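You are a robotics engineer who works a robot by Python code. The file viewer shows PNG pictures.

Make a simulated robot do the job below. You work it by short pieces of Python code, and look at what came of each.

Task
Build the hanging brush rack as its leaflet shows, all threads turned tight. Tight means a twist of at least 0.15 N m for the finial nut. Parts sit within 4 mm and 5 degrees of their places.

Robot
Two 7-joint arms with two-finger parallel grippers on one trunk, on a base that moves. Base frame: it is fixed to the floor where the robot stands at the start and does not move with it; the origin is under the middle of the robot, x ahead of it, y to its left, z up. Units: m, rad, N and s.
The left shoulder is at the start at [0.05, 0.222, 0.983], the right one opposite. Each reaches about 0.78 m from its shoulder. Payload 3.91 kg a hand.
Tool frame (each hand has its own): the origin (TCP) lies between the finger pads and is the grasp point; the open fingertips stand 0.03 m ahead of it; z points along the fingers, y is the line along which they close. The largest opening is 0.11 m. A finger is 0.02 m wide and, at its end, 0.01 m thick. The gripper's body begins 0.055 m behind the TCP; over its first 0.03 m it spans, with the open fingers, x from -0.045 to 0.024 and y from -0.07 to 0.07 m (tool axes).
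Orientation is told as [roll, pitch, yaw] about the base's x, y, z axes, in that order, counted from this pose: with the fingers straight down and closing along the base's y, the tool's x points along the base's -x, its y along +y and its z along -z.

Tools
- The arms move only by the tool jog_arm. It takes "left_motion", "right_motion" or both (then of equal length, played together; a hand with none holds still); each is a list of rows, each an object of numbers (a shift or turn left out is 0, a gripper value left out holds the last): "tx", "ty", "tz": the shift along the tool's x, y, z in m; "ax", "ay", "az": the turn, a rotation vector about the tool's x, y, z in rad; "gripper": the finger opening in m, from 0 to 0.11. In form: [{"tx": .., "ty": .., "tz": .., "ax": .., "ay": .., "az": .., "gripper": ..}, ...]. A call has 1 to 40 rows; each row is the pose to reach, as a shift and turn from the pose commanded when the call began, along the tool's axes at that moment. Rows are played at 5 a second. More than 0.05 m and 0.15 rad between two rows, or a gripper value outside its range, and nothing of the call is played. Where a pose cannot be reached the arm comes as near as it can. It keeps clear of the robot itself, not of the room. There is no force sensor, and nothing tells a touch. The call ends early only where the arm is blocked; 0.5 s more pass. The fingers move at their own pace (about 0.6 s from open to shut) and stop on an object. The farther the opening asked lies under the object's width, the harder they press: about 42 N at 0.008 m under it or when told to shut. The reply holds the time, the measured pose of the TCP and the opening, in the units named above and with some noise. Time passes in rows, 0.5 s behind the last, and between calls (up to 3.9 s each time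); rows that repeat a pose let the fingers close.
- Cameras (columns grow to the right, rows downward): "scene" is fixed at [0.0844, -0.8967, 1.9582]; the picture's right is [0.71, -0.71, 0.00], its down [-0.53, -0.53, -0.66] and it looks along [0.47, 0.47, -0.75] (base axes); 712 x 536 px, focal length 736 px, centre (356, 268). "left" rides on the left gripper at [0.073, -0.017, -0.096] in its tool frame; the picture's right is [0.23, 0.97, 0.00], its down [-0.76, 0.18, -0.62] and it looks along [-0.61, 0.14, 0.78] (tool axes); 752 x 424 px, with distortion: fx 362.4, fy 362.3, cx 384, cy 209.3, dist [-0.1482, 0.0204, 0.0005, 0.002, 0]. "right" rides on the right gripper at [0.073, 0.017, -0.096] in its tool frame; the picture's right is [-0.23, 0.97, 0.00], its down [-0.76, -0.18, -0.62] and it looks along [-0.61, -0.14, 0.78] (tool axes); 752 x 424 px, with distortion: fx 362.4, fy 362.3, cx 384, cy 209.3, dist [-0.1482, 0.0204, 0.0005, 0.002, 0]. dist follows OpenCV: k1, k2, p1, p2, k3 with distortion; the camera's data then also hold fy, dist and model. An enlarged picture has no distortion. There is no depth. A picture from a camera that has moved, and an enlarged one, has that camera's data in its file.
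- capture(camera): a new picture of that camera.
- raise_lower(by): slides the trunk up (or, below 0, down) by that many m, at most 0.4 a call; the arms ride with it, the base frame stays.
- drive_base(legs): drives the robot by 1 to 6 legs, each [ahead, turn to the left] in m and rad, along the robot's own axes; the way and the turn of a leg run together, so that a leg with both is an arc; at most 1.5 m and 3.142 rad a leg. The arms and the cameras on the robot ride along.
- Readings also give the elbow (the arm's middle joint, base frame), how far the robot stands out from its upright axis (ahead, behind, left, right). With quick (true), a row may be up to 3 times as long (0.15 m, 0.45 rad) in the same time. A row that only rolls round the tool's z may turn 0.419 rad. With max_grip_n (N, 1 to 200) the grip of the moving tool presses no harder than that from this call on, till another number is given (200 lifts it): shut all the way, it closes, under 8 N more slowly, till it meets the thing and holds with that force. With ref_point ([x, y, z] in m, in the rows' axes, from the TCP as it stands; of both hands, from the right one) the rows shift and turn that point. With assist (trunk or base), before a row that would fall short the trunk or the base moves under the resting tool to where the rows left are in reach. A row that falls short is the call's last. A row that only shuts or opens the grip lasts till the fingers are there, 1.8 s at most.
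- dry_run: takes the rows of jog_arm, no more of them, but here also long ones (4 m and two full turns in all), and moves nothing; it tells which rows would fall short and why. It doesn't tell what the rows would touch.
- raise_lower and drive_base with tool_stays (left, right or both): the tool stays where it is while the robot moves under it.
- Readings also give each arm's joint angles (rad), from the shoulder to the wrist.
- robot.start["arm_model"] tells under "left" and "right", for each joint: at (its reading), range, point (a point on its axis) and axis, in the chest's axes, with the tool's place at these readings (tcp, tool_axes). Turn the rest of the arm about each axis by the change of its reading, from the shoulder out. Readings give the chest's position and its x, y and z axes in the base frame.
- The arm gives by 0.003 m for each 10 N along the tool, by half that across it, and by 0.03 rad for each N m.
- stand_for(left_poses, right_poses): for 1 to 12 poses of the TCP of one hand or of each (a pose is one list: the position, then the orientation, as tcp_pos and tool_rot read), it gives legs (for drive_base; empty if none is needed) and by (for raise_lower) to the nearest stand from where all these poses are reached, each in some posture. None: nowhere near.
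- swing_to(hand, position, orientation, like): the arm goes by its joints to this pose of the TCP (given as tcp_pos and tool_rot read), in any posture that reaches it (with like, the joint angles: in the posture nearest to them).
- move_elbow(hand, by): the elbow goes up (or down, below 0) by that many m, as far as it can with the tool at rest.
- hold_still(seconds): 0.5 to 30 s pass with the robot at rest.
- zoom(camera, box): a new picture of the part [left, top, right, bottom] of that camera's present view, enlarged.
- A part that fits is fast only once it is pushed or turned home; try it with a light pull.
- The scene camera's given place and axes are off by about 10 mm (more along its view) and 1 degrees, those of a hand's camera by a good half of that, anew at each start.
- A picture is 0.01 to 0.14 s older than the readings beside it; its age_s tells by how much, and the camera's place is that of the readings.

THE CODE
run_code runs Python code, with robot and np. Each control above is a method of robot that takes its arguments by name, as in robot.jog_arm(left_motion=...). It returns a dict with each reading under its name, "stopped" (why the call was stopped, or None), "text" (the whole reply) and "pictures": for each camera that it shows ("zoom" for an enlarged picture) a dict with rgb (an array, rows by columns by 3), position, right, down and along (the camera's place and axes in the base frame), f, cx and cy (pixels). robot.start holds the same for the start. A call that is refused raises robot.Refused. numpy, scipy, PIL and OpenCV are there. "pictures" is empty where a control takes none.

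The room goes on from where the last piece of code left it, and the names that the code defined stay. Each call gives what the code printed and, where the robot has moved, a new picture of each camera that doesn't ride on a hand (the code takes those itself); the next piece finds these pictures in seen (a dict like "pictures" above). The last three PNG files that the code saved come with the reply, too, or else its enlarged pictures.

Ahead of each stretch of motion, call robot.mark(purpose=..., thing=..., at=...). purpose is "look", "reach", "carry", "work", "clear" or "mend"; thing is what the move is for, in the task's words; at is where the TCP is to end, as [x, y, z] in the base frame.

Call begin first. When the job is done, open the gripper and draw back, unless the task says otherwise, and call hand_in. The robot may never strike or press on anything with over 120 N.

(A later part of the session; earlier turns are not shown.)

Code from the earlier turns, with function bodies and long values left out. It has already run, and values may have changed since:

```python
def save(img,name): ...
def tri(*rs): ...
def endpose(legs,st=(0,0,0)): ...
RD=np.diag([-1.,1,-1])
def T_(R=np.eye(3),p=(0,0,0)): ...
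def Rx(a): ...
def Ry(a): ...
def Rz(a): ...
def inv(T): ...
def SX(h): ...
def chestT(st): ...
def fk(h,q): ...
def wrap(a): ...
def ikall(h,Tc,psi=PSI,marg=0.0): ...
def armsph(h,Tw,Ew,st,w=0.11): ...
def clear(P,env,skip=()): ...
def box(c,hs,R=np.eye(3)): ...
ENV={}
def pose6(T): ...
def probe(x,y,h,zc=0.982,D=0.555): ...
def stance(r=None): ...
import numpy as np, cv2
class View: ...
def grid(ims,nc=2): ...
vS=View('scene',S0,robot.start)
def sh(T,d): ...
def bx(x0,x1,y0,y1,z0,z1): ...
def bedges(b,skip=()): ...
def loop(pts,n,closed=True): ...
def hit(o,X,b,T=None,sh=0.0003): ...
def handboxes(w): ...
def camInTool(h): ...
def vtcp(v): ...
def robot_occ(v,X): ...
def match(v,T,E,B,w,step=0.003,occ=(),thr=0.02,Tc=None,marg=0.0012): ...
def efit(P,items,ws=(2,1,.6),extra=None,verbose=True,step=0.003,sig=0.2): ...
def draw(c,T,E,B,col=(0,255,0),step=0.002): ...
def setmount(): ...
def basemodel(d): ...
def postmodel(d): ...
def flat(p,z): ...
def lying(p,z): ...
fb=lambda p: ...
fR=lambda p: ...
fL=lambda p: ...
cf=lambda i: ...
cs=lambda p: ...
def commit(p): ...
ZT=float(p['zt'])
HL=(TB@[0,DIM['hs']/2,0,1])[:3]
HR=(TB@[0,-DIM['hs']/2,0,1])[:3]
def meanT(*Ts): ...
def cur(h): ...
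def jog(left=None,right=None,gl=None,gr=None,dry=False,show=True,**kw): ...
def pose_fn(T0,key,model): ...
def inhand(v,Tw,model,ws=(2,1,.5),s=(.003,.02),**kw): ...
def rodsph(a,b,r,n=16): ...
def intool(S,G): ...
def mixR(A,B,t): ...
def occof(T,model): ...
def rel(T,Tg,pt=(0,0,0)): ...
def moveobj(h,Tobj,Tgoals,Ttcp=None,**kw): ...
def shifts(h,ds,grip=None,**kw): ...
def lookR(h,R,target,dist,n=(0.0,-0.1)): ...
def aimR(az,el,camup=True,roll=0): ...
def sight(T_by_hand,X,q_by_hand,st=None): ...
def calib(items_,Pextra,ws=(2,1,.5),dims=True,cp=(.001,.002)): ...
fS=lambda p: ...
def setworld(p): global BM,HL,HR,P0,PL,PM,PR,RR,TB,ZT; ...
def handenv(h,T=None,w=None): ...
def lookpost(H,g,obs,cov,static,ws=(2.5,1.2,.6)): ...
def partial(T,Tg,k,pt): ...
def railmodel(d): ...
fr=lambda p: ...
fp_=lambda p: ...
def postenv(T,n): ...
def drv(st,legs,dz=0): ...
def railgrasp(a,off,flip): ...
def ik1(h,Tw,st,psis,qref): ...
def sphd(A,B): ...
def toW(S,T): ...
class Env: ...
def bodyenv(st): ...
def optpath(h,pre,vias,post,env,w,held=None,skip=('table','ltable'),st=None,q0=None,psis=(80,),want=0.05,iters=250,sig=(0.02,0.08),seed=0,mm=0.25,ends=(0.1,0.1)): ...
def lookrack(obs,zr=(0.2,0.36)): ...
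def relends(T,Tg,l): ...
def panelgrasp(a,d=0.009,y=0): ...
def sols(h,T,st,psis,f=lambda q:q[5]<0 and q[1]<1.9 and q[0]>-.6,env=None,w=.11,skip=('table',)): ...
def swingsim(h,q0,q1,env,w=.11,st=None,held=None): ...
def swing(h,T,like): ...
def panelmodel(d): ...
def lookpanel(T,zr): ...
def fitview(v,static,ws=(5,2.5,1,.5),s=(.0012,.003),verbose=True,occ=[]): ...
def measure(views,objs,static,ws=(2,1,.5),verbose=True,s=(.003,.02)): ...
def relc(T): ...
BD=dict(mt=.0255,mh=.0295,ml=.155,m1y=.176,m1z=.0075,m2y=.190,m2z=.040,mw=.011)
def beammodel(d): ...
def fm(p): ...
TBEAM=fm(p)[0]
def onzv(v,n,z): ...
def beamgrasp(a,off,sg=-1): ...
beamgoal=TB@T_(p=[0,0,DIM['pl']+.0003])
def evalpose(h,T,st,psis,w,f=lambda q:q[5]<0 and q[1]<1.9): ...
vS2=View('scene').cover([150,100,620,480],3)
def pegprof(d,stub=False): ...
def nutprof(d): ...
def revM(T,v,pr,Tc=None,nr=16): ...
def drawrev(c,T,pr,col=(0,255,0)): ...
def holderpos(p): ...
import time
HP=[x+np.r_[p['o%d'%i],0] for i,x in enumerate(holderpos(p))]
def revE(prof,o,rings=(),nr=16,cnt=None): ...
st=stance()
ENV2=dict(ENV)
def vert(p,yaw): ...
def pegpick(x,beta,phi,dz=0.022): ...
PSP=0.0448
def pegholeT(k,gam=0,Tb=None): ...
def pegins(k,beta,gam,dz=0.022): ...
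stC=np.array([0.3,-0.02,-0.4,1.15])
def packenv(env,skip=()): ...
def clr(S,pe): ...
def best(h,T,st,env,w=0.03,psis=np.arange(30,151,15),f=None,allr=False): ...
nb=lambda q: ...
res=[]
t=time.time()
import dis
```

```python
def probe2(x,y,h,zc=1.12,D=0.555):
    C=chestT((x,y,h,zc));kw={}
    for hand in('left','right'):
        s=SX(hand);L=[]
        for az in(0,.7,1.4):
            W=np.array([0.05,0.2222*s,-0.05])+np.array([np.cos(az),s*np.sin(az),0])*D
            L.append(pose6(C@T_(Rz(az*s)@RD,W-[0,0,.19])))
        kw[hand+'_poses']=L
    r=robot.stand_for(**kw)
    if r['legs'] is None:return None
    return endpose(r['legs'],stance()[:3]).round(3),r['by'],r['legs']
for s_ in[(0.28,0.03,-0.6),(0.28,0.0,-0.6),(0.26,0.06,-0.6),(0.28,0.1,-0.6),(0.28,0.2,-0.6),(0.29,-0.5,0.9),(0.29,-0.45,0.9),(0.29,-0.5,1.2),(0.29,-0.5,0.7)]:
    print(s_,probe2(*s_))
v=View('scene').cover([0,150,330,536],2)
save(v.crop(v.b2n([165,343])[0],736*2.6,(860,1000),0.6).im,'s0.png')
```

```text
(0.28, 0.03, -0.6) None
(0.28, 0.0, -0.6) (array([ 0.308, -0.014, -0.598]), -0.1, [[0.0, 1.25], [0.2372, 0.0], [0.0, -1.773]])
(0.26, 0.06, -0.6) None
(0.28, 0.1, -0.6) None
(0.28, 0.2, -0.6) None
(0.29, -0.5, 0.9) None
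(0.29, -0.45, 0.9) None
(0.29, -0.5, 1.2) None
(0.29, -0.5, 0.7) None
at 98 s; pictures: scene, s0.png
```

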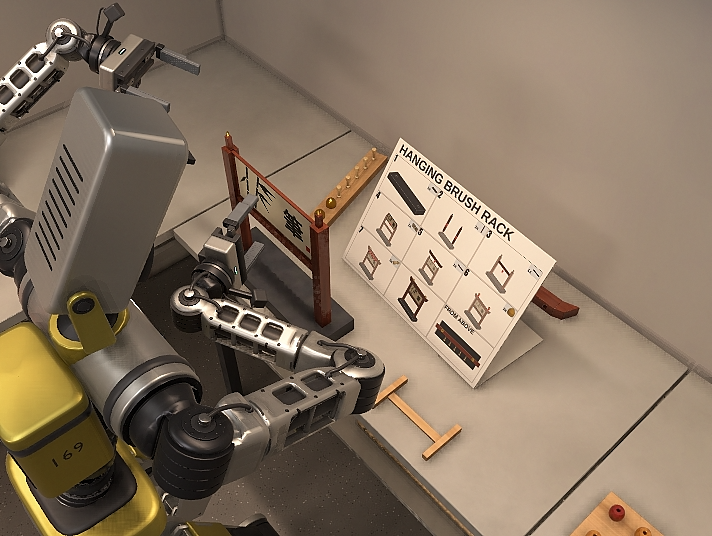

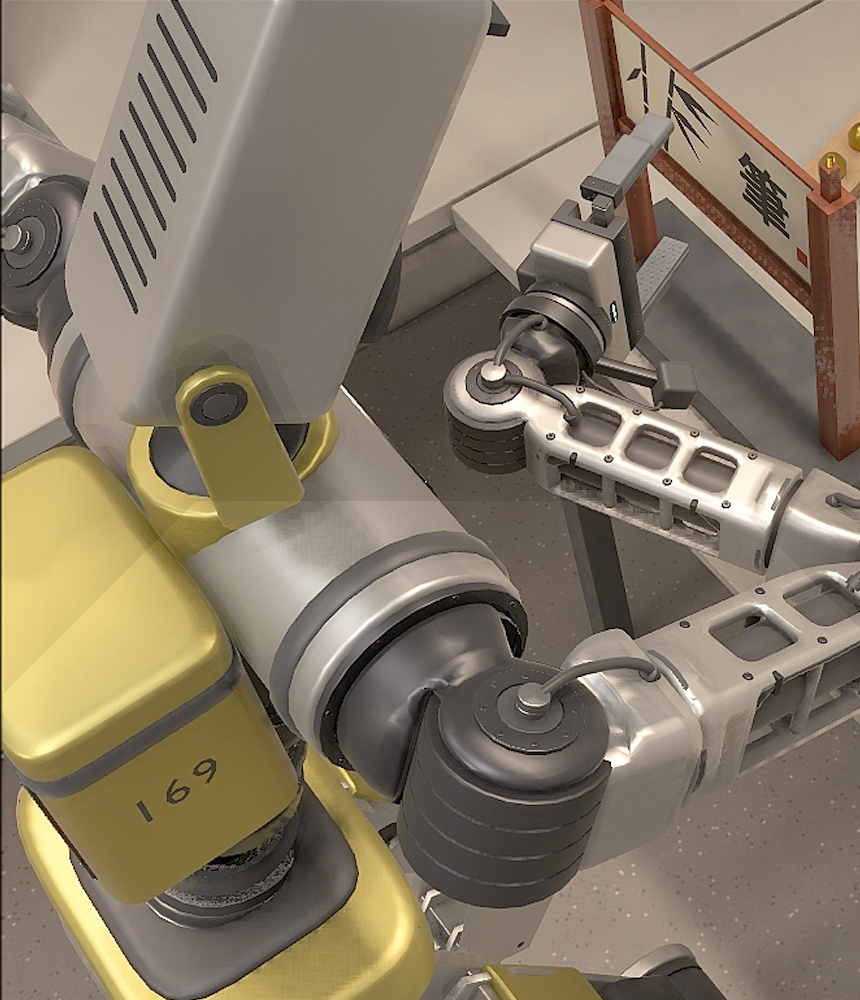

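```python
print(robot.start['stands out'],robot.start['chest position'],robot.start['trunk travel left (down, up)'])
im=(255*(vS.base['rgb']/255.)**0.6).astype(np.uint8)
im=cv2.resize(im,None,fx=2,fy=2,interpolation=cv2.INTER_CUBIC)
def pl(X,col):
    u=vS.n2b(vS.norm(np.array(X)))*2;cv2.polylines(im,[u.astype(np.int32)],False,col,1,cv2.LINE_AA)
th=np.linspace(0,2*np.pi,50)
for z in(0,):pl(np.stack([.293*np.cos(th),.293*np.sin(th),z+0*th],1),(0,255,0))
for x in np.arange(-.2,.9,.2):pl([[x,-.8,0],[x,.6,0]],(0,200,255))
for y in np.arange(-.8,.7,.2):pl([[-.2,y,0],[.8,y,0]],(0,200,255))
save(im,'s0.png')
```

```text
[0.5, 0.293, 0.407, 0.482] [-0.0001, -0.0003, 0.982] [-0.225, 0.257]
at 98 s; pictures: s0.png
```

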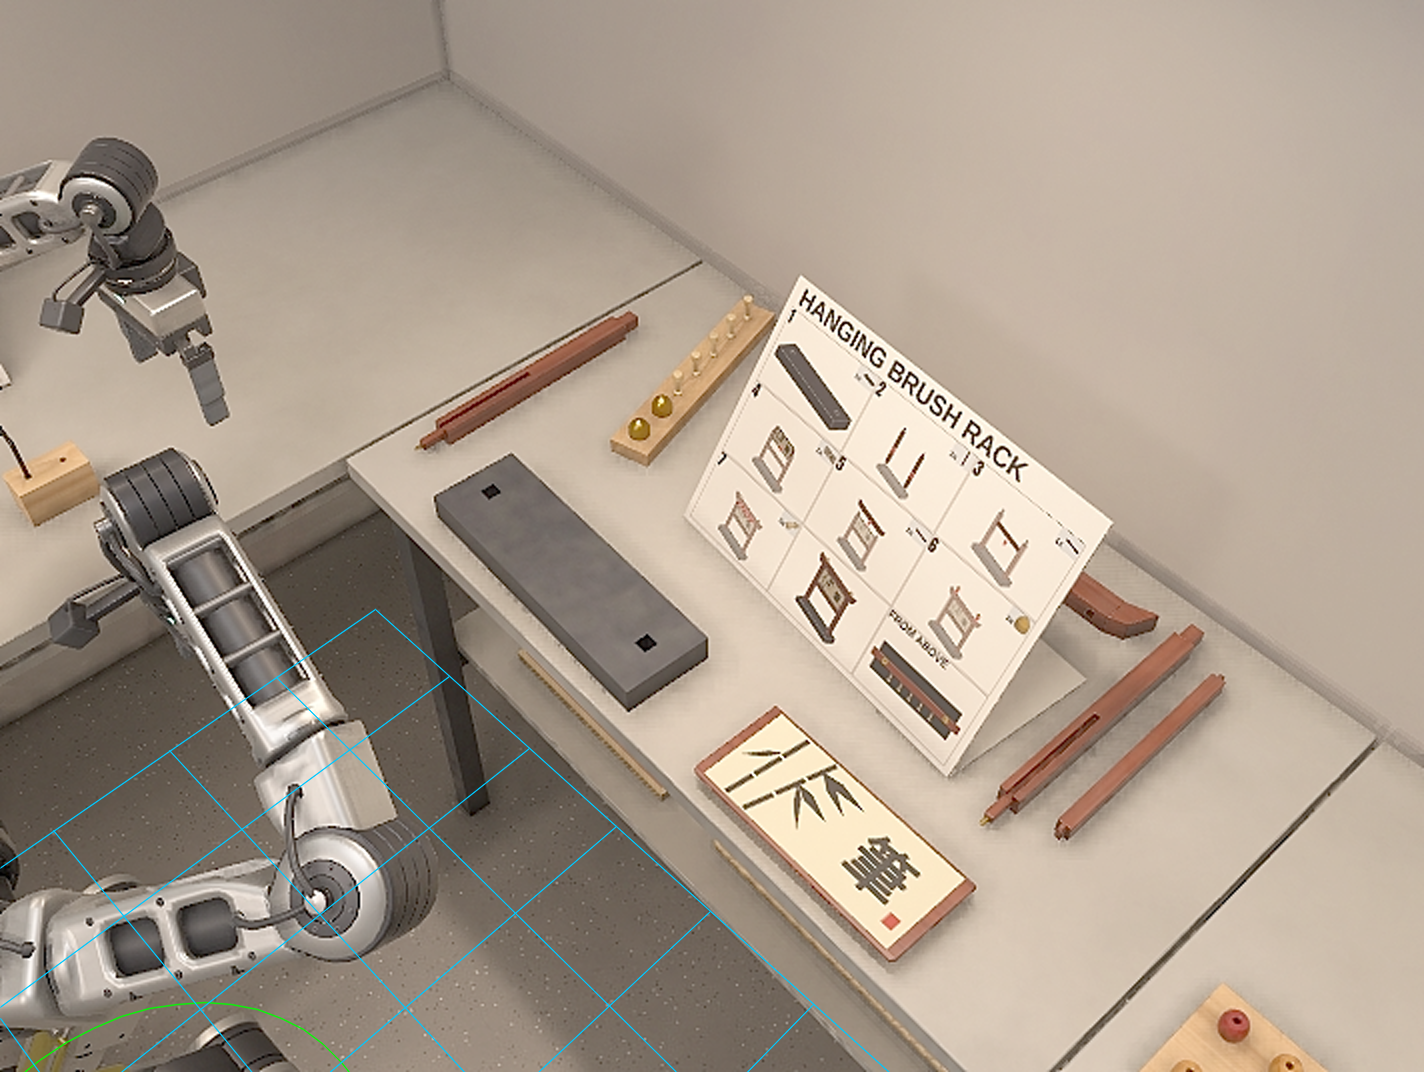

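```python
for s_ in[(0.29,-0.5,0.9),(0.35,-0.5,0.9),(0.35,-0.45,0.7),(0.35,-0.45,0.45),(0.35,-0.55,1.0),(0.35,-0.5,1.5),(0.35,-0.5,-1.1),(0.35,-0.3,0.9),(0.35,-0.2,0.9),(0.28,0.05,-0.6),(0.28,0.1,-0.6),(0.2,0.1,-0.6),(0.35,0,-0.6)]:
    print(s_,probe2(*s_,D=0.52))
```

```text
(0.29, -0.5, 0.9) None
(0.35, -0.5, 0.9) None
(0.35, -0.45, 0.7) None
(0.35, -0.45, 0.45) None
(0.35, -0.55, 1.0) None
(0.35, -0.5, 1.5) None
(0.35, -0.5, -1.1) None
(0.35, -0.3, 0.9) None
(0.35, -0.2, 0.9) None
(0.28, 0.05, -0.6) (array([ 0.308, -0.014, -0.598]), 0.0, [[0.0, 1.25], [0.2372, 0.0], [0.0, -1.773]])
(0.28, 0.1, -0.6) None
(0.2, 0.1, -0.6) (array([ 0.308, -0.014, -0.598]), 0.0, [[0.0, 1.25], [0.2372, 0.0], [0.0, -1.773]])
(0.35, 0, -0.6) None
at 98 s; pictures: scene
```

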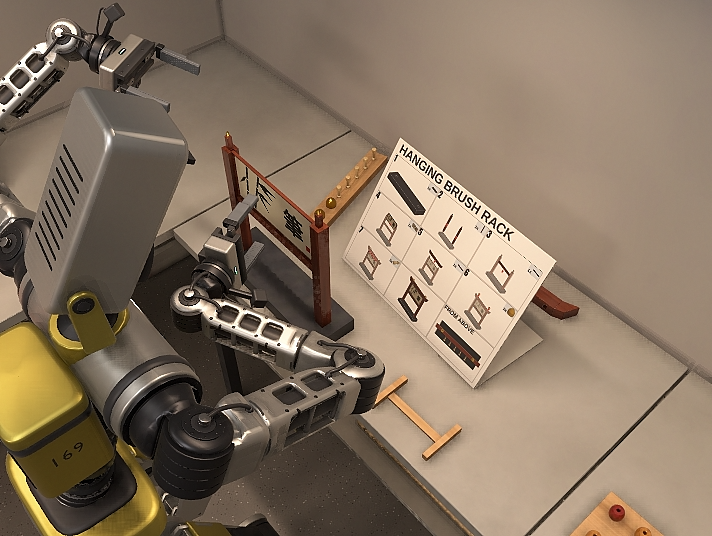

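```python
stC=np.array([0.29,-0.01,-0.6,1.125])
def show(rs,th=0.3):
    for r in rs:
        if r[0]>th:print('  ',r)
for a,off in((0.72,0.06),(0.6,0.06)):
    G_=beamgrasp(a,off)
    for stB in([0.29,-0.52,0.9,1.125],[0.29,-0.52,0.9,1.05],[0.29,-0.52,1.1,1.125],[0.29,-0.55,1.2,1.125]):
        print(a,off,stB);show(best('right',TBEAM@G_,np.array(stB),ENV,f=nb,allr=True),0.2)
    print('place');show(best('right',beamgoal@G_,stC,ENV,f=nb,allr=True,psis=np.arange(15,166,15)),0.1)
```

```text
0.93, -1.5 ]), (0.027, 'leaf', 10), (0.316, 'chest', 0))
   (0.26, 120, array([ 0.16,  1.43, -0.76,  0.8 ,  2.78, -0.88, -1.61]), (0.022, 'leaf', 10), (0.32, 'chest', 0))
   (0.36, 30, array([ 0.14,  0.88,  0.74,  0.8 , -1.95,  1.4 ,  1.78]), (0.014, 'leaf', 10), (0.266, 'chest', 0))
   (0.53, 45, array([ 0.04,  0.96,  0.58,  0.8 , -1.72,  1.3 ,  1.81]), (0.021, 'leaf', 10), (0.278, 'chest', 0))
   (0.66, 60, array([-0.05,  1.05,  0.41,  0.8 , -1.48,  1.2 ,  1.81]), (0.026, 'leaf', 10), (0.289, 'chest', 0))
   (0.73, 75, array([-0.12,  1.15,  0.24,  0.8 , -1.23,  1.09,  1.79]), (0.029, 'leaf', 10), (0.3, 'chest', 0))
   (0.73, 90, array([-0.16,  1.24,  0.03,  0.8 , -0.96,  1.  ,  1.73]), (0.029, 'leaf', 10), (0.309, 'chest', 0))
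   (0.68, 105, array([-0.11,  1.34, -0.26,  0.8 , -0.67,  0.93,  1.65]), (0.027, 'leaf', 10), (0.316, 'chest', 0))
   (0.56, 120, array([ 0.16,  1.43, -0.76,  0.8 , -0.36,  0.88,  1.53]), (0.022, 'leaf', 10), (0.32, 'chest', 0))
   (0.36, 135, array([ 0.96,  1.46, -1.81,  0.8 , -0.03,  0.86,  1.4 ]), (0.014, 'leaf', 10), (0.321, 'chest', 0))
place
   (1.07, 15, array([ 0.43,  0.08, -0.49,  2.18,  0.98, -0.99, -1.9 ]), (0.075, 'pR', 15), (0.064, 'chest', 0))
   (1.12, 30, array([ 0.55,  0.27, -0.64,  2.18,  0.99, -0.79, -1.73]), (0.075, 'pR', 15), (0.124, 'chest', 0))
   (1.12, 45, array([ 0.71,  0.44, -0.82,  2.18,  0.95, -0.6 , -1.52]), (0.075, 'pR', 15), (0.146, 'chest', 4))
   (1.12, 60, array([ 0.92,  0.58, -1.05,  2.18,  0.79, -0.42, -1.21]), (0.075, 'pR', 15), (0.157, 'chest', 5))
   (1.12, 75, array([ 1.19,  0.66, -1.33,  2.18,  0.35, -0.28, -0.62]), (0.075, 'pR', 15), (0.161, 'chest', 8))
   (1.12, 90, array([ 1.48,  0.68, -1.64,  2.18, -0.36, -0.29,  0.24]), (0.075, 'pR', 15), (0.161, 'chest', 8))
   (1.12, 105, array([ 1.76,  0.63, -1.94,  2.18, -0.79, -0.42,  0.81]), (0.075, 'pR', 15), (0.161, 'chest', 8))
   (1.12, 120, array([ 2.  ,  0.52, -2.2 ,  2.18, -0.95, -0.6 ,  1.12]), (0.075, 'pR', 15), (0.161, 'chest', 8))
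   (0.52, 135, array([ 2.18,  0.36, -2.41,  2.18, -0.99, -0.8 ,  1.33]), (0.075, 'pR', 15), (0.161, 'chest', 5))
   (1.07, 15, array([ 0.43,  0.08, -0.49,  2.18, -2.16,  0.99,  1.25]), (0.075, 'pR', 15), (0.064, 'chest', 0))
   (1.12, 30, array([ 0.55,  0.27, -0.64,  2.18, -2.15,  0.79,  1.41]), (0.075, 'pR', 15), (0.124, 'chest', 0))
   (1.12, 45, array([ 0.71,  0.44, -0.82,  2.18, -2.2 ,  0.6 ,  1.62]), (0.075, 'pR', 15), (0.146, 'chest', 4))
   (1.12, 60, array([ 0.92,  0.58, -1.05,  2.18, -2.36,  0.42,  1.93]), (0.075, 'pR', 15), (0.157, 'chest', 5))
   (0.23, 75, array([ 1.19,  0.66, -1.33,  2.18, -2.79,  0.28,  2.52]), (0.075, 'pR', 15), (0.161, 'chest', 8))
   (0.28, 90, array([ 1.48,  0.68, -1.64,  2.18,  2.78,  0.29, -2.9 ]), (0.075, 'pR', 15), (0.161, 'chest', 8))
   (1.12, 105, array([ 1.76,  0.63, -1.94,  2.18,  2.35,  0.42, -2.33]), (0.075, 'pR', 15), (0.161, 'chest', 8))
   (1.12, 120, array([ 2.  ,  0.52, -2.2 ,  2.18,  2.19,  0.6 , -2.02]), (0.075, 'pR', 15), (0.161, 'chest', 8))
   (0.52, 135, array([ 2.18,  0.36, -2.41,  2.18,  2.15,  0.8 , -1.81]), (0.075, 'pR', 15), (0.161, 'chest', 5))
0.6 0.06 [0.29, -0.52, 0.9, 1.125]
0.6 0.06 [0.29, -0.52, 0.9, 1.05]
   (0.28, 30, array([ 0.74,  0.84,  0.09,  0.81,  1.08, -1.51, -1.16]), (0.011, 'leaf', 10), (0.26, 'chest', 0))
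   (0.43, 45, array([ 0.74,  0.94, -0.16,  0.81,  1.31, -1.41, -1.12]), (0.017, 'leaf', 10), (0.273, 'chest', 0))
   (0.53, 60, array([ 0.8 ,  1.04, -0.45,  0.81,  1.55, -1.31, -1.11]), (0.021, 'leaf', 10), (0.284, 'chest', 0))
   (0.58, 75, array([ 0.92,  1.12, -0.8 ,  0.81,  1.79, -1.21, -1.12]), (0.023, 'leaf', 10), (0.293, 'chest', 0))
   (0.56, 90, array([ 1.13,  1.17, -1.23,  0.81,  2.05, -1.11, -1.16]), (0.022, 'leaf', 10), (0.299, 'chest', 0))
   (0.48, 105, array([ 1.39,  1.18, -1.71,  0.81,  2.32, -1.02, -1.23]), (0.019, 'leaf', 10), (0.301, 'chest', 0))
   (0.33, 120, array([ 1.63,  1.14, -2.17,  0.81,  2.62, -0.96, -1.32]), (0.013, 'leaf', 10), (0.299, 'chest', 0))
   (0.28, 30, array([ 0.74,  0.84,  0.09,  0.81, -2.06,  1.51,  1.98]), (0.011, 'leaf', 10), (0.26, 'chest', 0))
   (0.43, 45, array([ 0.74,  0.94, -0.16,  0.81, -1.83,  1.41,  2.02]), (0.017, 'leaf', 10), (0.273, 'chest', 0))
   (0.53, 60, array([ 0.8 ,  1.04, -0.45,  0.81, -1.59,  1.31,  2.03]), (0.021, 'leaf', 10), (0.284, 'chest', 0))
   (0.58, 75, array([ 0.92,  1.12, -0.8 ,  0.81, -1.35,  1.21,  2.02]), (0.023, 'leaf', 10), (0.293, 'chest', 0))
   (0.56, 90, array([ 1.13,  1.17, -1.23,  0.81, -1.09,  1.11,  1.98]), (0.022, 'leaf', 10), (0.299, 'chest', 0))
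   (0.48, 105, array([ 1.39,  1.18, -1.71,  0.81, -0.82,  1.02,  1.92]), (0.019, 'leaf', 10), (0.301, 'chest', 0))
   (0.33, 120, array([ 1.63,  1.14, -2.17,  0.81, -0.52,  0.96,  1.82]), (0.013, 'leaf', 10), (0.299, 'chest', 0))
0.6 0.06 [0.29, -0.52, 1.1, 1.125]
   (0.26, 75, array([ 0.19,  1.17, -0.09,  0.79,  1.79, -1.14, -1.26]), (0.01, 'leaf', 10), (0.3, 'chest', 0))
   (0.26, 90, array([ 0.26,  1.27, -0.39,  0.79,  2.05, -1.04, -1.3 ]), (0.01, 'leaf', 10), (0.309, 'chest', 0))
   (0.26, 75, array([ 0.19,  1.17, -0.09,  0.79, -1.35,  1.14,  1.88]), (0.01, 'leaf', 10), (0.3, 'chest', 0))
   (0.26, 90, array([ 0.26,  1.27, -0.39,  0.79, -1.09,  1.04,  1.84]), (0.01, 'leaf', 10), (0.309, 'chest', 0))
0.6 0.06 [0.29, -0.55, 1.2, 1.125]
   (0.28, 60, array([-0.  ,  1.07,  0.36,  0.84,  1.53, -1.23, -1.22]), (0.011, 'leaf', 10), (0.292, 'chest', 0))
   (0.36, 75, array([-0.07,  1.17,  0.18,  0.84,  1.77, -1.12, -1.23]), (0.014, 'leaf', 10), (0.303, 'chest', 0))
   (0.36, 90, array([-0.09,  1.27, -0.04,  0.84,  2.03, -1.02, -1.27]), (0.014, 'leaf', 10), (0.312, 'chest', 0))
   (0.28, 105, array([-0.  ,  1.38, -0.36,  0.84,  2.31, -0.93, -1.34]), (0.011, 'leaf', 10), (0.318, 'chest', 0))
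   (0.28, 60, array([-0.  ,  1.07,  0.36,  0.84, -1.61,  1.23,  1.92]), (0.011, 'leaf', 10), (0.292, 'chest', 0))
   (0.36, 75, array([-0.07,  1.17,  0.18,  0.84, -1.37,  1.12,  1.91]), (0.014, 'leaf', 10), (0.303, 'chest', 0))
   (0.36, 90, array([-0.09,  1.27, -0.04,  0.84, -1.11,  1.02,  1.87]), (0.014, 'leaf', 10), (0.312, 'chest', 0))
   (0.28, 105, array([-0.  ,  1.38, -0.36,  0.84, -0.83,  0.93,  1.8 ]), (0.011, 'leaf', 10), (0.318, 'chest', 0))
place
   (0.9, 15, array([ 0.4 ,  0.07, -0.55,  2.24,  0.75, -0.96, -1.75]), (0.084, 'pR', 15), (0.057, 'chest', 0))
   (0.9, 30, array([ 0.53,  0.26, -0.69,  2.24,  0.71, -0.8 , -1.52]), (0.084, 'pR', 15), (0.11, 'chest', 3))
   (0.9, 45, array([ 0.71,  0.42, -0.87,  2.24,  0.6 , -0.65, -1.23]), (0.084, 'pR', 15), (0.129, 'chest', 5))
   (0.9, 60, array([ 0.93,  0.55, -1.09,  2.24,  0.39, -0.54, -0.85]), (0.084, 'pR', 15), (0.138, 'chest', 8))
   (0.9, 75, array([ 1.19,  0.63, -1.36,  2.24,  0.08, -0.48, -0.37]), (0.084, 'pR', 15), (0.138, 'chest', 8))
   (0.9, 90, array([ 1.48,  0.65, -1.66,  2.24, -0.27, -0.5 ,  0.14]), (0.084, 'pR', 15), (0.138, 'chest', 8))
   (0.9, 105, array([ 1.76,  0.59, -1.94,  2.24, -0.52, -0.6 ,  0.56]), (0.084, 'pR', 15), (0.138, 'chest', 8))
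   (0.9, 120, array([ 2.  ,  0.48, -2.18,  2.24, -0.67, -0.73,  0.88]), (0.084, 'pR', 15), (0.138, 'chest', 8))
   (0.61, 135, array([ 2.19,  0.33, -2.38,  2.24, -0.74, -0.89,  1.13]), (0.084, 'pR', 15), (0.138, 'chest', 8))
   (0.9, 15, array([ 0.4 ,  0.07, -0.55,  2.24, -2.39,  0.96,  1.39]), (0.084, 'pR', 15), (0.057, 'chest', 0))
   (0.9, 30, array([ 0.53,  0.26, -0.69,  2.24, -2.43,  0.8 ,  1.63]), (0.084, 'pR', 15), (0.11, 'chest', 3))
   (0.9, 45, array([ 0.71,  0.42, -0.87,  2.24, -2.54,  0.65,  1.91]), (0.084, 'pR', 15), (0.129, 'chest', 5))
   (0.38, 60, array([ 0.93,  0.55, -1.09,  2.24, -2.75,  0.54,  2.29]), (0.084, 'pR', 15), (0.138, 'chest', 8))
   (0.81, 105, array([ 1.76,  0.59, -1.94,  2.24,  2.62,  0.6 , -2.58]), (0.084, 'pR', 15), (0.138, 'chest', 8))
   (0.9, 120, array([ 2.  ,  0.48, -2.18,  2.24,  2.47,  0.73, -2.26]), (0.084, 'pR', 15), (0.138, 'chest', 8))
   (0.61, 135, array([ 2.19,  0.33, -2.38,  2.24,  2.4 ,  0.89, -2.01]), (0.084, 'pR', 15), (0.138, 'chest', 8))
at 98 s; pictures: none, as the robot has not moved
```

```python
res=[]
fb_=lambda q:q[0]>-0.3 and q[1]<1.35 and q[5]<0
for a in(0.6,0.72,0.85):
 for off in(0.06,0.075,0.09):
  G_=beamgrasp(a,off)
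  for x in(0.275,0.29):
   for y in(-0.48,-0.54,-0.60):
    for hd in(0.8,1.0,1.15):
     for z in(1.05,1.125):
      s_=np.array([x,y,hd,z]);r=best('right',TBEAM@G_,s_,ENV,f=fb_,psis=[60,75,90])
      if r[0]<0.3:continue
      r2=best('right',sh(TBEAM@G_,[0,0,.07]),s_,ENV,f=fb_,psis=[r[1]])
      if r2[0]<0.3:continue
      res.append((min(r[0],r2[0]),a,off,s_.tolist(),r[1],r[2].tolist(),r[3][0],r2[3][0]))
res.sort(key=lambda a:-a[0])
for z in(1.05,1.125):
  for off in(0.06,0.075,0.09):
    for r in [r for r in res if r[2]==off and r[3][3]==z][:4]:print(r)
```

```text
(0.81, 0.72, 0.06, [0.275, -0.6, 1.15, 1.05], 60, [0.35, 1.15, 0.03, 0.82, 1.65, -1.23, -1.14], 0.032, 0.032)
(0.81, 0.72, 0.06, [0.29, -0.6, 1.0, 1.05], 60, [0.7, 1.04, -0.36, 0.83, 1.63, -1.19, -1.08], 0.032, 0.032)
(0.81, 0.72, 0.06, [0.29, -0.6, 1.15, 1.05], 60, [0.19, 1.14, 0.17, 0.95, 1.63, -1.22, -1.07], 0.032, 0.032)
(0.81, 0.85, 0.06, [0.275, -0.48, 1.0, 1.05], 60, [0.37, 1.14, 0.02, 0.69, 1.84, -1.31, -1.42], 0.032, 0.032)
(0.81, 0.72, 0.075, [0.275, -0.54, 1.0, 1.05], 60, [0.56, 1.12, -0.18, 0.76, 1.68, -1.28, -1.23], 0.032, 0.032)
(0.81, 0.72, 0.075, [0.275, -0.54, 1.15, 1.05], 60, [-0.01, 1.17, 0.42, 0.85, 1.68, -1.31, -1.24], 0.032, 0.032)
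(0.81, 0.72, 0.075, [0.275, -0.6, 1.0, 1.05], 60, [0.78, 1.04, -0.42, 0.71, 1.67, -1.22, -1.17], 0.032, 0.032)
(0.81, 0.72, 0.075, [0.275, -0.6, 1.15, 1.05], 60, [0.26, 1.16, 0.12, 0.84, 1.66, -1.24, -1.15], 0.032, 0.032)
(0.81, 0.6, 0.09, [0.275, -0.6, 1.0, 1.05], 60, [0.81, 1.06, -0.44, 0.73, 1.55, -1.28, -1.1], 0.032, 0.032)
(0.81, 0.6, 0.09, [0.275, -0.6, 1.15, 1.05], 60, [0.29, 1.18, 0.1, 0.86, 1.54, -1.31, -1.08], 0.032, 0.032)
(0.81, 0.6, 0.09, [0.29, -0.54, 0.8, 1.05], 60, [0.99, 0.92, -0.65, 0.7, 1.56, -1.3, -1.15], 0.032, 0.032)
(0.81, 0.6, 0.09, [0.29, -0.54, 1.0, 1.05], 60, [0.42, 1.14, -0.05, 0.93, 1.55, -1.34, -1.09], 0.032, 0.032)
(0.81, 0.85, 0.06, [0.29, -0.54, 1.0, 1.125], 60, [0.48, 0.99, -0.16, 0.61, 1.84, -1.16, -1.49], 0.032, 0.032)
(0.81, 0.85, 0.06, [0.29, -0.54, 1.15, 1.125], 60, [0.04, 1.04, 0.32, 0.71, 1.82, -1.18, -1.48], 0.032, 0.032)
(0.81, 0.85, 0.06, [0.29, -0.6, 1.15, 1.125], 60, [0.24, 1.02, 0.09, 0.7, 1.81, -1.1, -1.4], 0.032, 0.032)
(0.76, 0.72, 0.06, [0.29, -0.6, 1.0, 1.125], 60, [0.72, 0.93, -0.42, 0.58, 1.68, -1.1, -1.3], 0.032, 0.03)
(0.81, 0.72, 0.075, [0.275, -0.6, 1.15, 1.125], 60, [0.39, 1.06, -0.03, 0.6, 1.69, -1.16, -1.36], 0.032, 0.032)
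(0.81, 0.72, 0.075, [0.29, -0.54, 1.0, 1.125], 60, [0.45, 1.01, -0.13, 0.69, 1.68, -1.18, -1.36], 0.032, 0.032)
(0.81, 0.72, 0.075, [0.29, -0.54, 1.15, 1.125], 60, [0.0, 1.05, 0.36, 0.79, 1.67, -1.21, -1.36], 0.032, 0.032)
(0.81, 0.72, 0.075, [0.29, -0.6, 1.0, 1.125], 60, [0.65, 0.95, -0.35, 0.63, 1.68, -1.12, -1.3], 0.032, 0.032)
(0.81, 0.6, 0.09, [0.275, -0.6, 1.15, 1.125], 60, [0.38, 1.07, -0.02, 0.66, 1.56, -1.2, -1.26], 0.032, 0.032)
(0.81, 0.6, 0.09, [0.29, -0.6, 1.0, 1.125], 60, [0.66, 0.97, -0.36, 0.68, 1.54, -1.17, -1.19], 0.032, 0.032)
(0.81, 0.6, 0.09, [0.29, -0.6, 1.15, 1.125], 60, [0.21, 1.06, 0.12, 0.82, 1.52, -1.2, -1.17], 0.032, 0.032)
(0.81, 0.72, 0.09, [0.275, -0.54, 1.15, 1.125], 60, [0.12, 1.09, 0.27, 0.63, 1.7, -1.25, -1.46], 0.032, 0.032)
at 98 s; pictures: none, as the robot has not moved
```

```python
v=View('scene').cover([0,380,330,536],3)
c1=v.crop(v.b2n([165,460])[0],736*3.5,(1200,560),0.55)
c0=vS.crop(v.b2n([165,460])[0],736*3.5,(1200,560),0.55)
save(grid([c0,c1],1),'s0.png')
c=vS2.at([0.9,-0.35,0.88],0.6,(1000,900))
def drawbox(c,b,col=(0,255,0)):
    draw(c,b[0],bedges(np.array([-b[1],b[1]])),[],col,0.006)
for k in('leaf','prop','batten'):drawbox(c,ENV[k])
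save(c.im,'s1.png')
```

```text
at 98 s; pictures: s0.png, s1.png
```

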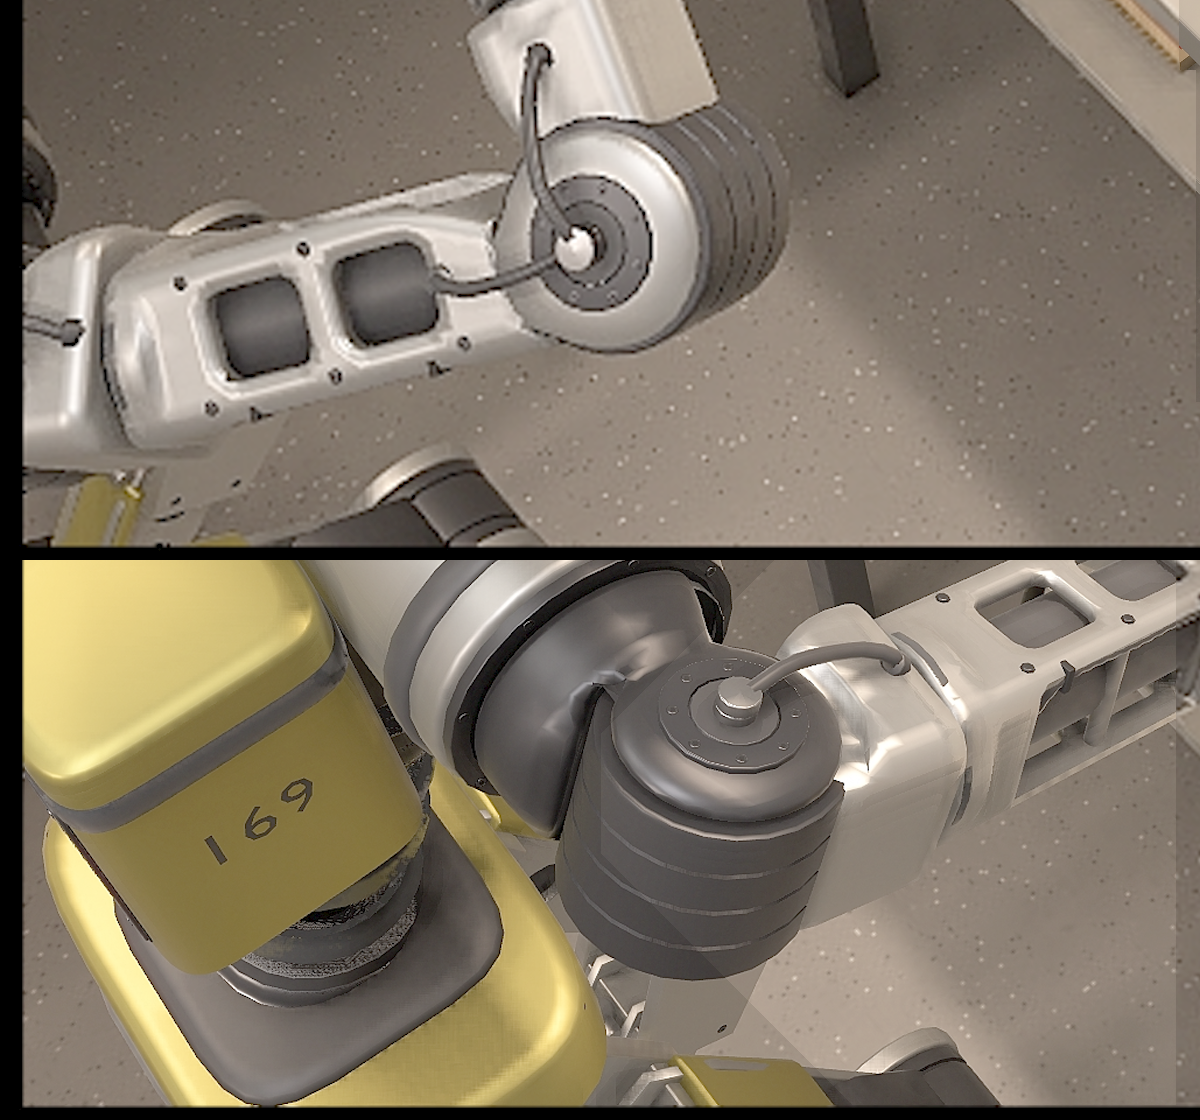

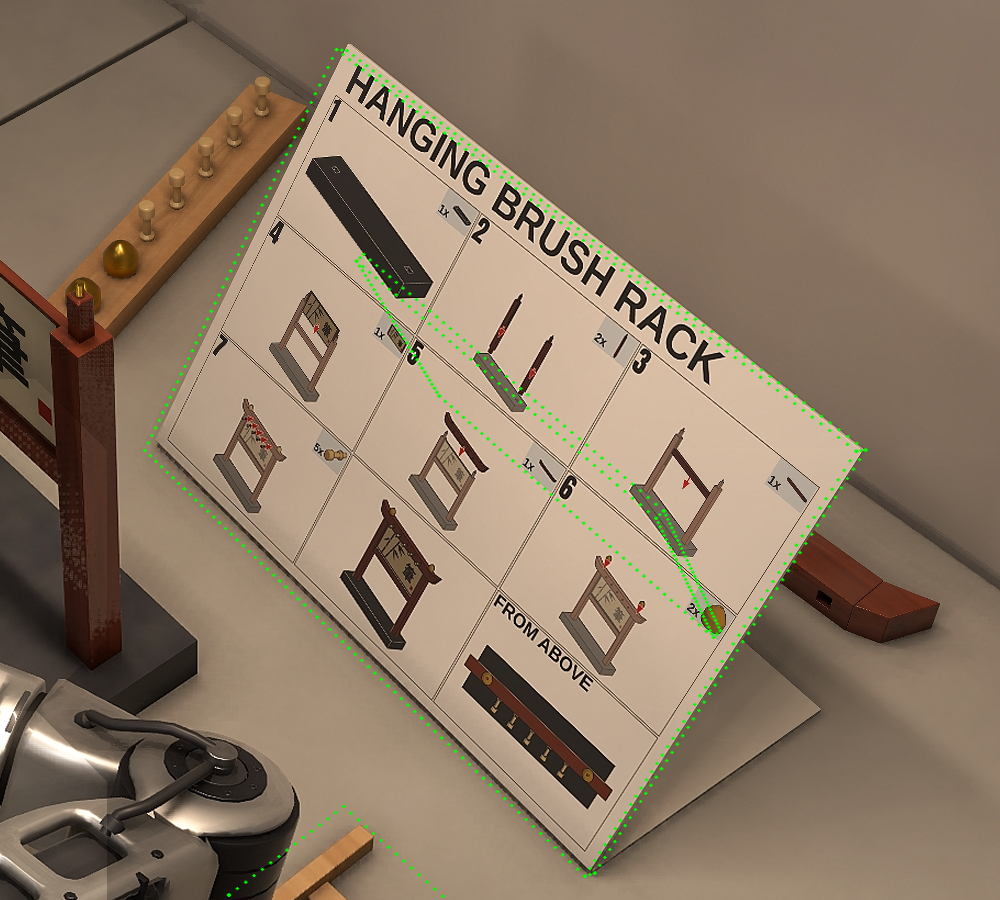

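```python
st=stance();Tb=T_(Rz(st[2]),[st[0],st[1],0])
o1,d1=c1.ray(930,1028-560);o0,d0=c0.ray(430,446)
print(tri((o0,d0),((inv(Tb)@np.r_[o1,1])[:3],Tb[:3,:3].T@d1)))
for z in(0.3,0.4,0.5):
    o,d=c0.ray(215,202);print(z,o+d*(z-o[2])/d[2])
for px in[(45,830-560),(600,1030-560),(440,770-560),(200,975-560),(70,835-560)]:
    o,d=c1.ray(*px);print(px,[(inv(Tb)@np.r_[o+d*(z-o[2])/d[2],1])[:3].round(2).tolist() for z in(0.7,0.8,1.0,1.15)])
o,d=c.ray(820,710);print(o+d*(ZT-o[2])/d[2])
```

```text
(array([ 0.203, -0.02 ,  0.339]), [0.0028, 0.0028])
0.3 [0.198 0.262 0.3  ]
0.4 [0.191 0.192 0.4  ]
0.5 [0.184 0.122 0.5  ]
(45, 270) [[-0.15, 0.23, 0.7], [-0.14, 0.16, 0.8], [-0.14, 0.01, 1.0], [-0.13, -0.09, 1.15]]
(600, 470) [[0.01, -0.06, 0.7], [0.01, -0.11, 0.8], [-0.01, -0.21, 1.0], [-0.02, -0.28, 1.15]]
(440, 210) [[0.03, 0.13, 0.7], [0.02, 0.06, 0.8], [-0.0, -0.07, 1.0], [-0.02, -0.16, 1.15]]
(200, 415) [[-0.12, 0.1, 0.7], [-0.12, 0.04, 0.8], [-0.12, -0.08, 1.0], [-0.11, -0.18, 1.15]]
(70, 275) [[-0.14, 0.22, 0.7], [-0.14, 0.15, 0.8], [-0.13, 0.01, 1.0], [-0.12, -0.1, 1.15]]
[ 0.964 -0.564  0.761]
at 98 s; pictures: none, as the robot has not moved
```

```python
ENV['block']=box([0.33,0.42,0.88],[0.09,0.07,0.12]);ENV2['block']=ENV['block']
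ENV['foot']=box([0.89,-0.34,0.762],[0.10,0.215,0.002],Rz(-0.13));ENV2['foot']=ENV['foot']
stC=np.array([0.29,-0.01,-0.6,1.125]);GB=beamgrasp(0.72,0.075)
def topgrasp(tau,y=0.005,dz=0.02,az=0.0):
    "beam coords: fingers on front and back, tool leaning toward -y, camera on the +y/top side"
    z=np.array([0,-np.sin(tau),-np.cos(tau)]);x=np.array([0,-np.cos(tau),np.sin(tau)])*1
    x=-x if False else np.array([0,np.cos(tau),-np.sin(tau)])*-1
    return T_(Rz(az)@np.stack([x,np.cross(z,x),z],1),np.array([0,y,BD['mh']/2+0.002])-Rz(az)@z*dz)
print(topgrasp(0.5))
fl=lambda q:q[0]>-0.3 and q[1]<2.0 and q[5]>0
for tau in(0.0,0.3,0.6):
  for fl_ in(0,1):
    T=beamgoal@topgrasp(tau)@T_(Rz(np.pi*fl_));print(tau,fl_)
    for r in best('left',T,stC,ENV2,f=fl,allr=True,psis=[90,110,130]):print('  ',r)
```

```text
[[ 0.    -1.     0.     0.   ]
 [-0.878  0.    -0.479  0.015]
 [ 0.479  0.    -0.878  0.034]
 [ 0.     0.     0.     1.   ]]
0.0 0
   (0.61, 90, array([ 1.94,  0.74, -1.44,  1.92, -1.18,  1.82,  0.19]), (0.065, 'beam', 5), (0.192, 'chest', 20))
   (1.47, 110, array([ 2.31,  0.71, -1.9 ,  1.92, -1.  ,  1.57,  0.05]), (0.096, 'beam', 15), (0.192, 'chest', 20))
   (0.93, 130, array([ 2.62,  0.57, -2.29,  1.92, -0.78,  1.34, -0.13]), (0.096, 'beam', 15), (0.187, 'chest', 4))
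0.0 1
   (0.16, 90, array([ 1.94,  0.74, -1.44,  1.92, -1.18,  1.82, -2.96]), (0.065, 'beam', 5), (0.192, 'chest', 12))
0.3 0
   (1.46, 90, array([ 2.02,  0.96, -1.52,  2.08, -1.17,  1.5 ,  0.11]), (0.088, 'beam', 15), (0.184, 'chest', 20))
   (1.46, 110, array([ 2.5 ,  0.89, -2.09,  2.08, -0.97,  1.24, -0.04]), (0.088, 'beam', 15), (0.184, 'chest', 20))
   (0.2, 130, array([ 2.82,  0.69, -2.51,  2.08, -0.7 ,  1.01, -0.27]), (0.088, 'beam', 15), (0.183, 'chest', 5))
0.3 1
   (0.2, 130, array([ 2.82,  0.69, -2.51,  2.08, -0.7 ,  1.01,  2.87]), (0.088, 'beam', 15), (0.183, 'chest', 5))
0.6 0
   (0.98, 90, array([ 2.15,  1.19, -1.71,  2.22, -1.15,  1.15, -0.01]), (0.058, 'nL', 15), (0.179, 'chest', 20))
   (0.45, 110, array([ 2.76,  1.03, -2.43,  2.22, -0.9 ,  0.88, -0.2 ]), (0.058, 'nL', 15), (0.179, 'chest', 20))
0.6 1
   (0.2, 110, array([ 2.76,  1.03, -2.43,  2.22, -0.9 ,  0.88,  2.94]), (0.058, 'nL', 15), (0.182, 'chest', 15))
at 98 s; pictures: none, as the robot has not moved
```

```python
stB=np.array([0.285,-0.565,1.05,1.125])
BSPH=np.array([[0,y,0.0146+(0.012 if abs(y)>0.16 else 0),0.02] for y in np.linspace(-0.172,0.172,19)])
HB=intool(BSPH,GB);print(np.abs(toW(HB,GB)-BSPH).max())
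def qsph(h,q,st,w=0.11,held=None):
    T,S,E,W=fk(h,q);C=chestT(st);Tw=C@T;A=armsph(h,Tw,(C@np.r_[E,1])[:3],st,w)
    return A if held is None else np.vstack([A,toW(held,Tw)])
def drivesim(st,legs,qs,env,ws=(0.11,0.11),held=(None,None)):
    pe=packenv(env);st=np.array(st,float)
    for L in legs:
        b={}
        for t in np.linspace(0,1,40):
            s_=np.r_[endpose([[L[0]*t,L[1]*t]],st[:3]),st[3]]
            for h,q,w,hd in zip(('left','right'),qs,ws,held):
                c=clr(qsph(h,q,s_,w,hd),pe)
                if h not in b or c[0]<b[h][0]:b[h]=c+(round(t,2),)
        st=s_;print(np.round(L,3),st.round(3),b)
def legsto(s0,s1):
    d=np.array(s1[:2])-s0[:2];a=np.arctan2(d[1],d[0]);return [[0,float(wrap(a-s0[2]))],[float(np.linalg.norm(d)),0],[0,float(wrap(s1[2]-a))]]
TLw=beamgoal@T_(Rx(-0.25)@RD,[-0.02,0.29,0.13])
for r in best('left',TLw,stC,ENV2,f=fl,allr=True,psis=[80,90,100,110,120]):print('L',r)
TRc=beamgoal@T_(p=[0,0,0.13])@GB
for r in best('right',TRc,stC,ENV,f=lambda q:q[0]>0 and q[5]<0,allr=True,psis=[80,90,100,110,120]):print('R',r)
for r in best('right',TBEAM@GB,stB,ENV,f=fb_,allr=True,psis=[45,60,75,90]):print('P',r)
```

```text
5.551115123125783e-17
R (1.26, 80, array([ 1.56,  0.68, -1.24,  2.14,  0.98, -0.37, -0.85]), (0.125, 'pRt', 15), (0.169, 'chest', 8))
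R (1.26, 90, array([ 1.75,  0.71, -1.46,  2.14,  0.74, -0.25, -0.51]), (0.125, 'pRt', 15), (0.169, 'chest', 8))
R (1.26, 100, array([ 1.95,  0.71, -1.67,  2.14,  0.16, -0.18,  0.16]), (0.125, 'pRt', 15), (0.169, 'chest', 6))
R (1.26, 110, array([ 2.14,  0.68, -1.89,  2.14, -0.55, -0.21,  0.96]), (0.125, 'pRt', 15), (0.166, 'chest', 6))
R (1.26, 120, array([ 2.31,  0.62, -2.08,  2.14, -0.9 , -0.32,  1.41]), (0.125, 'pRt', 15), (0.161, 'chest', 5))
P (0.81, 45, array([ 0.44,  0.94,  0.13,  0.67,  1.44, -1.26, -1.35]), (0.032, 'wall', 14), (0.27, 'chest', 0))
P (0.81, 60, array([ 0.44,  1.02, -0.11,  0.67,  1.68, -1.17, -1.35]), (0.032, 'wall', 14), (0.281, 'chest', 0))
P (0.81, 75, array([ 0.49,  1.11, -0.4 ,  0.67,  1.94, -1.08, -1.37]), (0.032, 'wall', 14), (0.29, 'chest', 0))
P (0.81, 90, array([ 0.6 ,  1.18, -0.75,  0.67,  2.21, -1.01, -1.42]), (0.032, 'wall', 14), (0.297, 'chest', 0))
at 98 s; pictures: none, as the robot has not moved
```

```python
TLtop=np.r_[HL[:2],1.06]
def inview(h,T,X):
    C=T@camInTool(h);Y=(np.array(X)-C[:3,3])@C[:3,:3];return Y[:2]/Y[2],Y[2]
res=[]
for x in(-0.04,0.04,0.10):
 for y in(0.24,0.30):
  for z in(0.12,0.15):
   for tau in(0.0,0.3,0.6):
    for roll in(-1.57,-0.8,0,0.8,1.57,2.3,3.14):
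     T=beamgoal@T_(Rx(-tau)@Rz(roll)@RD,[x,y,z]);n,d=inview('left',T,TLtop)
     if d<0 or abs(n[0])>0.8 or abs(n[1])>0.42:continue
     r=best('left',T,stC,ENV2,f=fl,psis=[95,110,125])
     if r[0]<0.5:continue
     S=qsph('left',r[2],stC);res.append((r[0],x,y,z,tau,roll,r[1],r[2].tolist(),n.round(2).tolist(),round(d,2),round(float((S[:,2]-S[:,3])[np.hypot(S[:,0]-stC[0],S[:,1]-stC[1])+S[:,3]>0.36].min()),3),(T@camInTool('left'))[:3,3].round(2).tolist()))
res.sort(key=lambda a:-a[0])
for r in res[:14]:print(r)
```

```text
at 98 s; pictures: none, as the robot has not moved
```

```python
for p_ in([0.04,0.24,0.12],[0.10,0.30,0.12],[-0.02,0.05,0.15],[0.05,0.1,0.15]):
  for tau in(0.0,0.4):
    T=beamgoal@T_(Rx(-tau)@Rz(np.pi/2)@RD,p_);print(p_,tau,inview('left',T,TLtop),T[:3,0].round(2),T[:3,2].round(2))
    for r in best('left',T,stC,ENV2,allr=True,psis=[80,100,120]):
        if r[2][5]>0:print('   ',r)
```

```text
[0.04, 0.24, 0.12] 0.0 (array([ 0.408, -0.947]), np.float64(0.16329987753612799)) [-0.09 -1.    0.  ] [ 0.  0. -1.]
    (0.54, 100, array([ 0.2 ,  2.11,  0.3 ,  1.87, -0.88,  1.85, -0.64]), (0.167, 'beam', 0), (0.249, 'chest', 21))
    (0.61, 120, array([ 0.27,  2.38,  0.03,  1.87, -0.72,  1.64, -0.84]), (0.167, 'beam', 0), (0.249, 'chest', 21))
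[0.04, 0.24, 0.12] 0.4 (array([ 0.243, -0.589]), np.float64(0.22186081359266405)) [-0.09 -0.92  0.39] [-0.04 -0.39 -0.92]
    (0.87, 80, array([ 0.58,  1.9 ,  0.03,  1.87, -0.81,  1.75, -0.65]), (0.16, 'block', 3), (0.263, 'chest', 21))
    (1.32, 100, array([ 0.54,  2.17, -0.15,  1.87, -0.62,  1.56, -0.86]), (0.167, 'beam', 0), (0.263, 'chest', 21))
    (0.42, 120, array([ 0.45,  2.44, -0.3 ,  1.87, -0.4 ,  1.42, -1.11]), (0.167, 'beam', 0), (0.248, 'chest', 0))
[0.1, 0.3, 0.12] 0.0 (array([ 1.02 , -1.405]), np.float64(0.13563888090144907)) [-0.09 -1.    0.  ] [ 0.  0. -1.]
    (0.49, 100, array([ 0.17,  2.11,  0.17,  1.62, -1.  ,  1.86, -0.93]), (0.167, 'beam', 0), (0.287, 'chest', 0))
    (0.7, 120, array([ 0.18,  2.36, -0.09,  1.62, -0.79,  1.66, -1.09]), (0.167, 'beam', 0), (0.262, 'chest', 0))
[0.1, 0.3, 0.12] 0.4 (array([ 0.578, -0.823]), np.float64(0.21540255189770813)) [-0.09 -0.92  0.39] [-0.04 -0.39 -0.92]
    (0.55, 80, array([ 0.43,  1.88,  0.06,  1.56, -0.9 ,  1.84, -0.92]), (0.163, 'block', 3), (0.31, 'chest', 0))
    (1.15, 100, array([ 0.4 ,  2.12, -0.16,  1.56, -0.68,  1.66, -1.1 ]), (0.167, 'beam', 0), (0.287, 'chest', 0))
    (0.7, 120, array([ 0.31,  2.36, -0.34,  1.56, -0.44,  1.53, -1.31]), (0.167, 'beam', 0), (0.262, 'chest', 0))
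[-0.02, 0.05, 0.15] 0.0 (array([-0.116, -0.129]), np.float64(0.29287176109343244)) [-0.09 -1.    0.  ] [ 0.  0. -1.]
    (0.33, 100, array([ 2.42,  0.76, -1.67,  1.78, -0.84,  1.91,  0.05]), (0.128, 'beam', 4), (0.174, 'chest', 20))
    (0.68, 120, array([ 2.76,  0.68, -2.12,  1.78, -0.68,  1.72, -0.15]), (0.16, 'beam', 3), (0.174, 'chest', 20))
    (0.33, 100, array([-0.72,  2.38,  1.47,  1.78, -0.84,  1.91,  0.05]), (0.128, 'beam', 4), (0.174, 'chest', 20))
    (0.34, 120, array([-0.38,  2.46,  1.02,  1.78, -0.68,  1.72, -0.15]), (0.16, 'beam', 3), (0.174, 'chest', 20))
[-0.02, 0.05, 0.15] 0.4 (array([-0.157,  0.108]), np.float64(0.28947224629010027)) [-0.09 -0.92  0.39] [-0.04 -0.39 -0.92]
    (1.06, 80, array([ 2.23,  1.01, -1.37,  1.95, -0.93,  1.69,  0.09]), (0.122, 'beam', 4), (0.165, 'chest', 20))
    (0.75, 100, array([ 2.74,  0.97, -2.01,  1.95, -0.74,  1.47, -0.1 ]), (0.157, 'beam', 3), (0.165, 'chest', 20))
    (0.79, 80, array([-0.92,  2.14,  1.77,  1.95, -0.93,  1.69,  0.09]), (0.122, 'beam', 4), (0.165, 'chest', 20))
    (1.32, 100, array([-0.4 ,  2.17,  1.13,  1.95, -0.74,  1.47, -0.1 ]), (0.157, 'beam', 3), (0.165, 'chest', 20))
    (0.72, 120, array([-0.05,  2.35,  0.66,  1.95, -0.51,  1.3 , -0.35]), (0.167, 'beam', 0), (0.165, 'chest', 20))
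[0.05, 0.1, 0.15] 0.0 (array([ 0.166, -0.235]), np.float64(0.27265483907138427)) [-0.09 -1.    0.  ] [ 0.  0. -1.]
    (0.31, 100, array([ 2.56,  0.86, -1.95,  1.66, -0.91,  1.91, -0.28]), (0.142, 'beam', 4), (0.237, 'chest', 20))
    (0.37, 120, array([ 2.86,  0.71, -2.41,  1.66, -0.72,  1.72, -0.46]), (0.165, 'beam', 3), (0.237, 'chest', 20))
    (0.31, 100, array([-0.58,  2.28,  1.19,  1.66, -0.91,  1.91, -0.28]), (0.142, 'beam', 4), (0.237, 'chest', 20))
    (0.46, 120, array([-0.28,  2.43,  0.74,  1.66, -0.72,  1.72, -0.46]), (0.165, 'beam', 3), (0.237, 'chest', 20))
[0.05, 0.1, 0.15] 0.4 (array([ 0.114, -0.015]), np.float64(0.28692427005115456)) [-0.09 -0.92  0.39] [-0.04 -0.39 -0.92]
    (0.97, 80, array([ 2.42,  1.12, -1.69,  1.78, -0.93,  1.72, -0.24]), (0.141, 'beam', 4), (0.236, 'chest', 20))
    (0.19, 100, array([ 2.91,  1.  , -2.35,  1.78, -0.72,  1.52, -0.43]), (0.165, 'beam', 3), (0.236, 'chest', 20))
    (0.97, 80, array([-0.73,  2.02,  1.45,  1.78, -0.93,  1.72, -0.24]), (0.141, 'beam', 4), (0.236, 'chest', 20))
    (1.42, 100, array([-0.23,  2.14,  0.79,  1.78, -0.72,  1.52, -0.43]), (0.165, 'beam', 3), (0.236, 'chest', 20))
    (0.67, 120, array([ 0.  ,  2.36,  0.38,  1.78, -0.47,  1.36, -0.66]), (0.167, 'beam', 0), (0.236, 'chest', 20))
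at 98 s; pictures: none, as the robot has not moved
```

```python
TLw=beamgoal@T_(Rx(-0.5)@Rz(np.pi/2)@RD,[0.07,0.05,0.17])
print(inview('left',TLw,TLtop),inview('left',TLw,np.r_[HR[:2],1.06]))
rl=best('left',TLw,stC,ENV2,f=fl,allr=True,psis=[70,80,90])
for r in rl:print('L',r)
qLw=[r[2] for r in rl if r[1]==80][0]
TRc=beamgoal@T_(p=[0,-0.04,0.09])@GB
rr=best('right',TRc,stC,ENV,f=lambda q:q[0]>0 and q[5]<0,allr=True,psis=[45,60,75])
for r in rr:print('R',r)
qRc=rr[1][2]
print('hands',sphd(qsph('left',qLw,stC),qsph('right',qRc,stC,0.03,HB)))
stA=np.array(stance())
TRp=TBEAM@GB
TRr=sh(TRp,[-0.22,-0.10,0.30])
r2=best('right',TRr,stB,ENV,f=fb_,allr=True,psis=[45,60,75])
for r in r2:print('ready',r)
qRr=r2[1][2]
lAB=legsto(stA,stB);drivesim(stA,lAB,(qLw,qRr),ENV)
d=stC[:2]-stB[:2];a=np.arctan2(-d[1],-d[0]);lBC=[[0,float(a-stB[2])],[-float(np.linalg.norm(d)),0],[0,float(stC[2]-a)]]
drivesim(stB,lBC,(qLw,qRc),ENV,ws=(0.11,0.03),held=(None,HB))
```

```text
(array([0.12 , 0.188]), np.float64(0.31665900777139844)) (array([ 0.324, -0.734]), np.float64(0.275534154173127))
L (0.85, 70, array([ 2.05,  0.97, -1.24,  1.64, -1.07,  1.75, -0.16]), (0.106, 'beam', 5), (0.256, 'chest', 20))
L (1.21, 80, array([ 2.27,  1.  , -1.55,  1.64, -0.96,  1.64, -0.23]), (0.124, 'beam', 4), (0.256, 'chest', 20))
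L (1.5, 90, array([ 2.5 ,  0.98, -1.86,  1.64, -0.85,  1.54, -0.31]), (0.139, 'beam', 4), (0.256, 'chest', 20))
R (1.27, 45, array([ 0.92,  0.49, -0.63,  2.13,  1.26, -0.76, -1.55]), (0.12, 'pRt', 15), (0.186, 'chest', 5))
R (1.27, 60, array([ 1.1 ,  0.66, -0.86,  2.13,  1.29, -0.53, -1.43]), (0.12, 'pRt', 15), (0.189, 'chest', 8))
R (1.27, 75, array([ 1.36,  0.78, -1.16,  2.13,  1.26, -0.31, -1.27]), (0.12, 'pRt', 15), (0.189, 'chest', 8))
hands 0.018140638263226334
Traceback (most recent call last):
  File "code109", line 16, in <module>
    qRr=r2[1][2]
        ~~^^^
IndexError: list index out of range
at 98 s; pictures: none, as the robot has not moved
```

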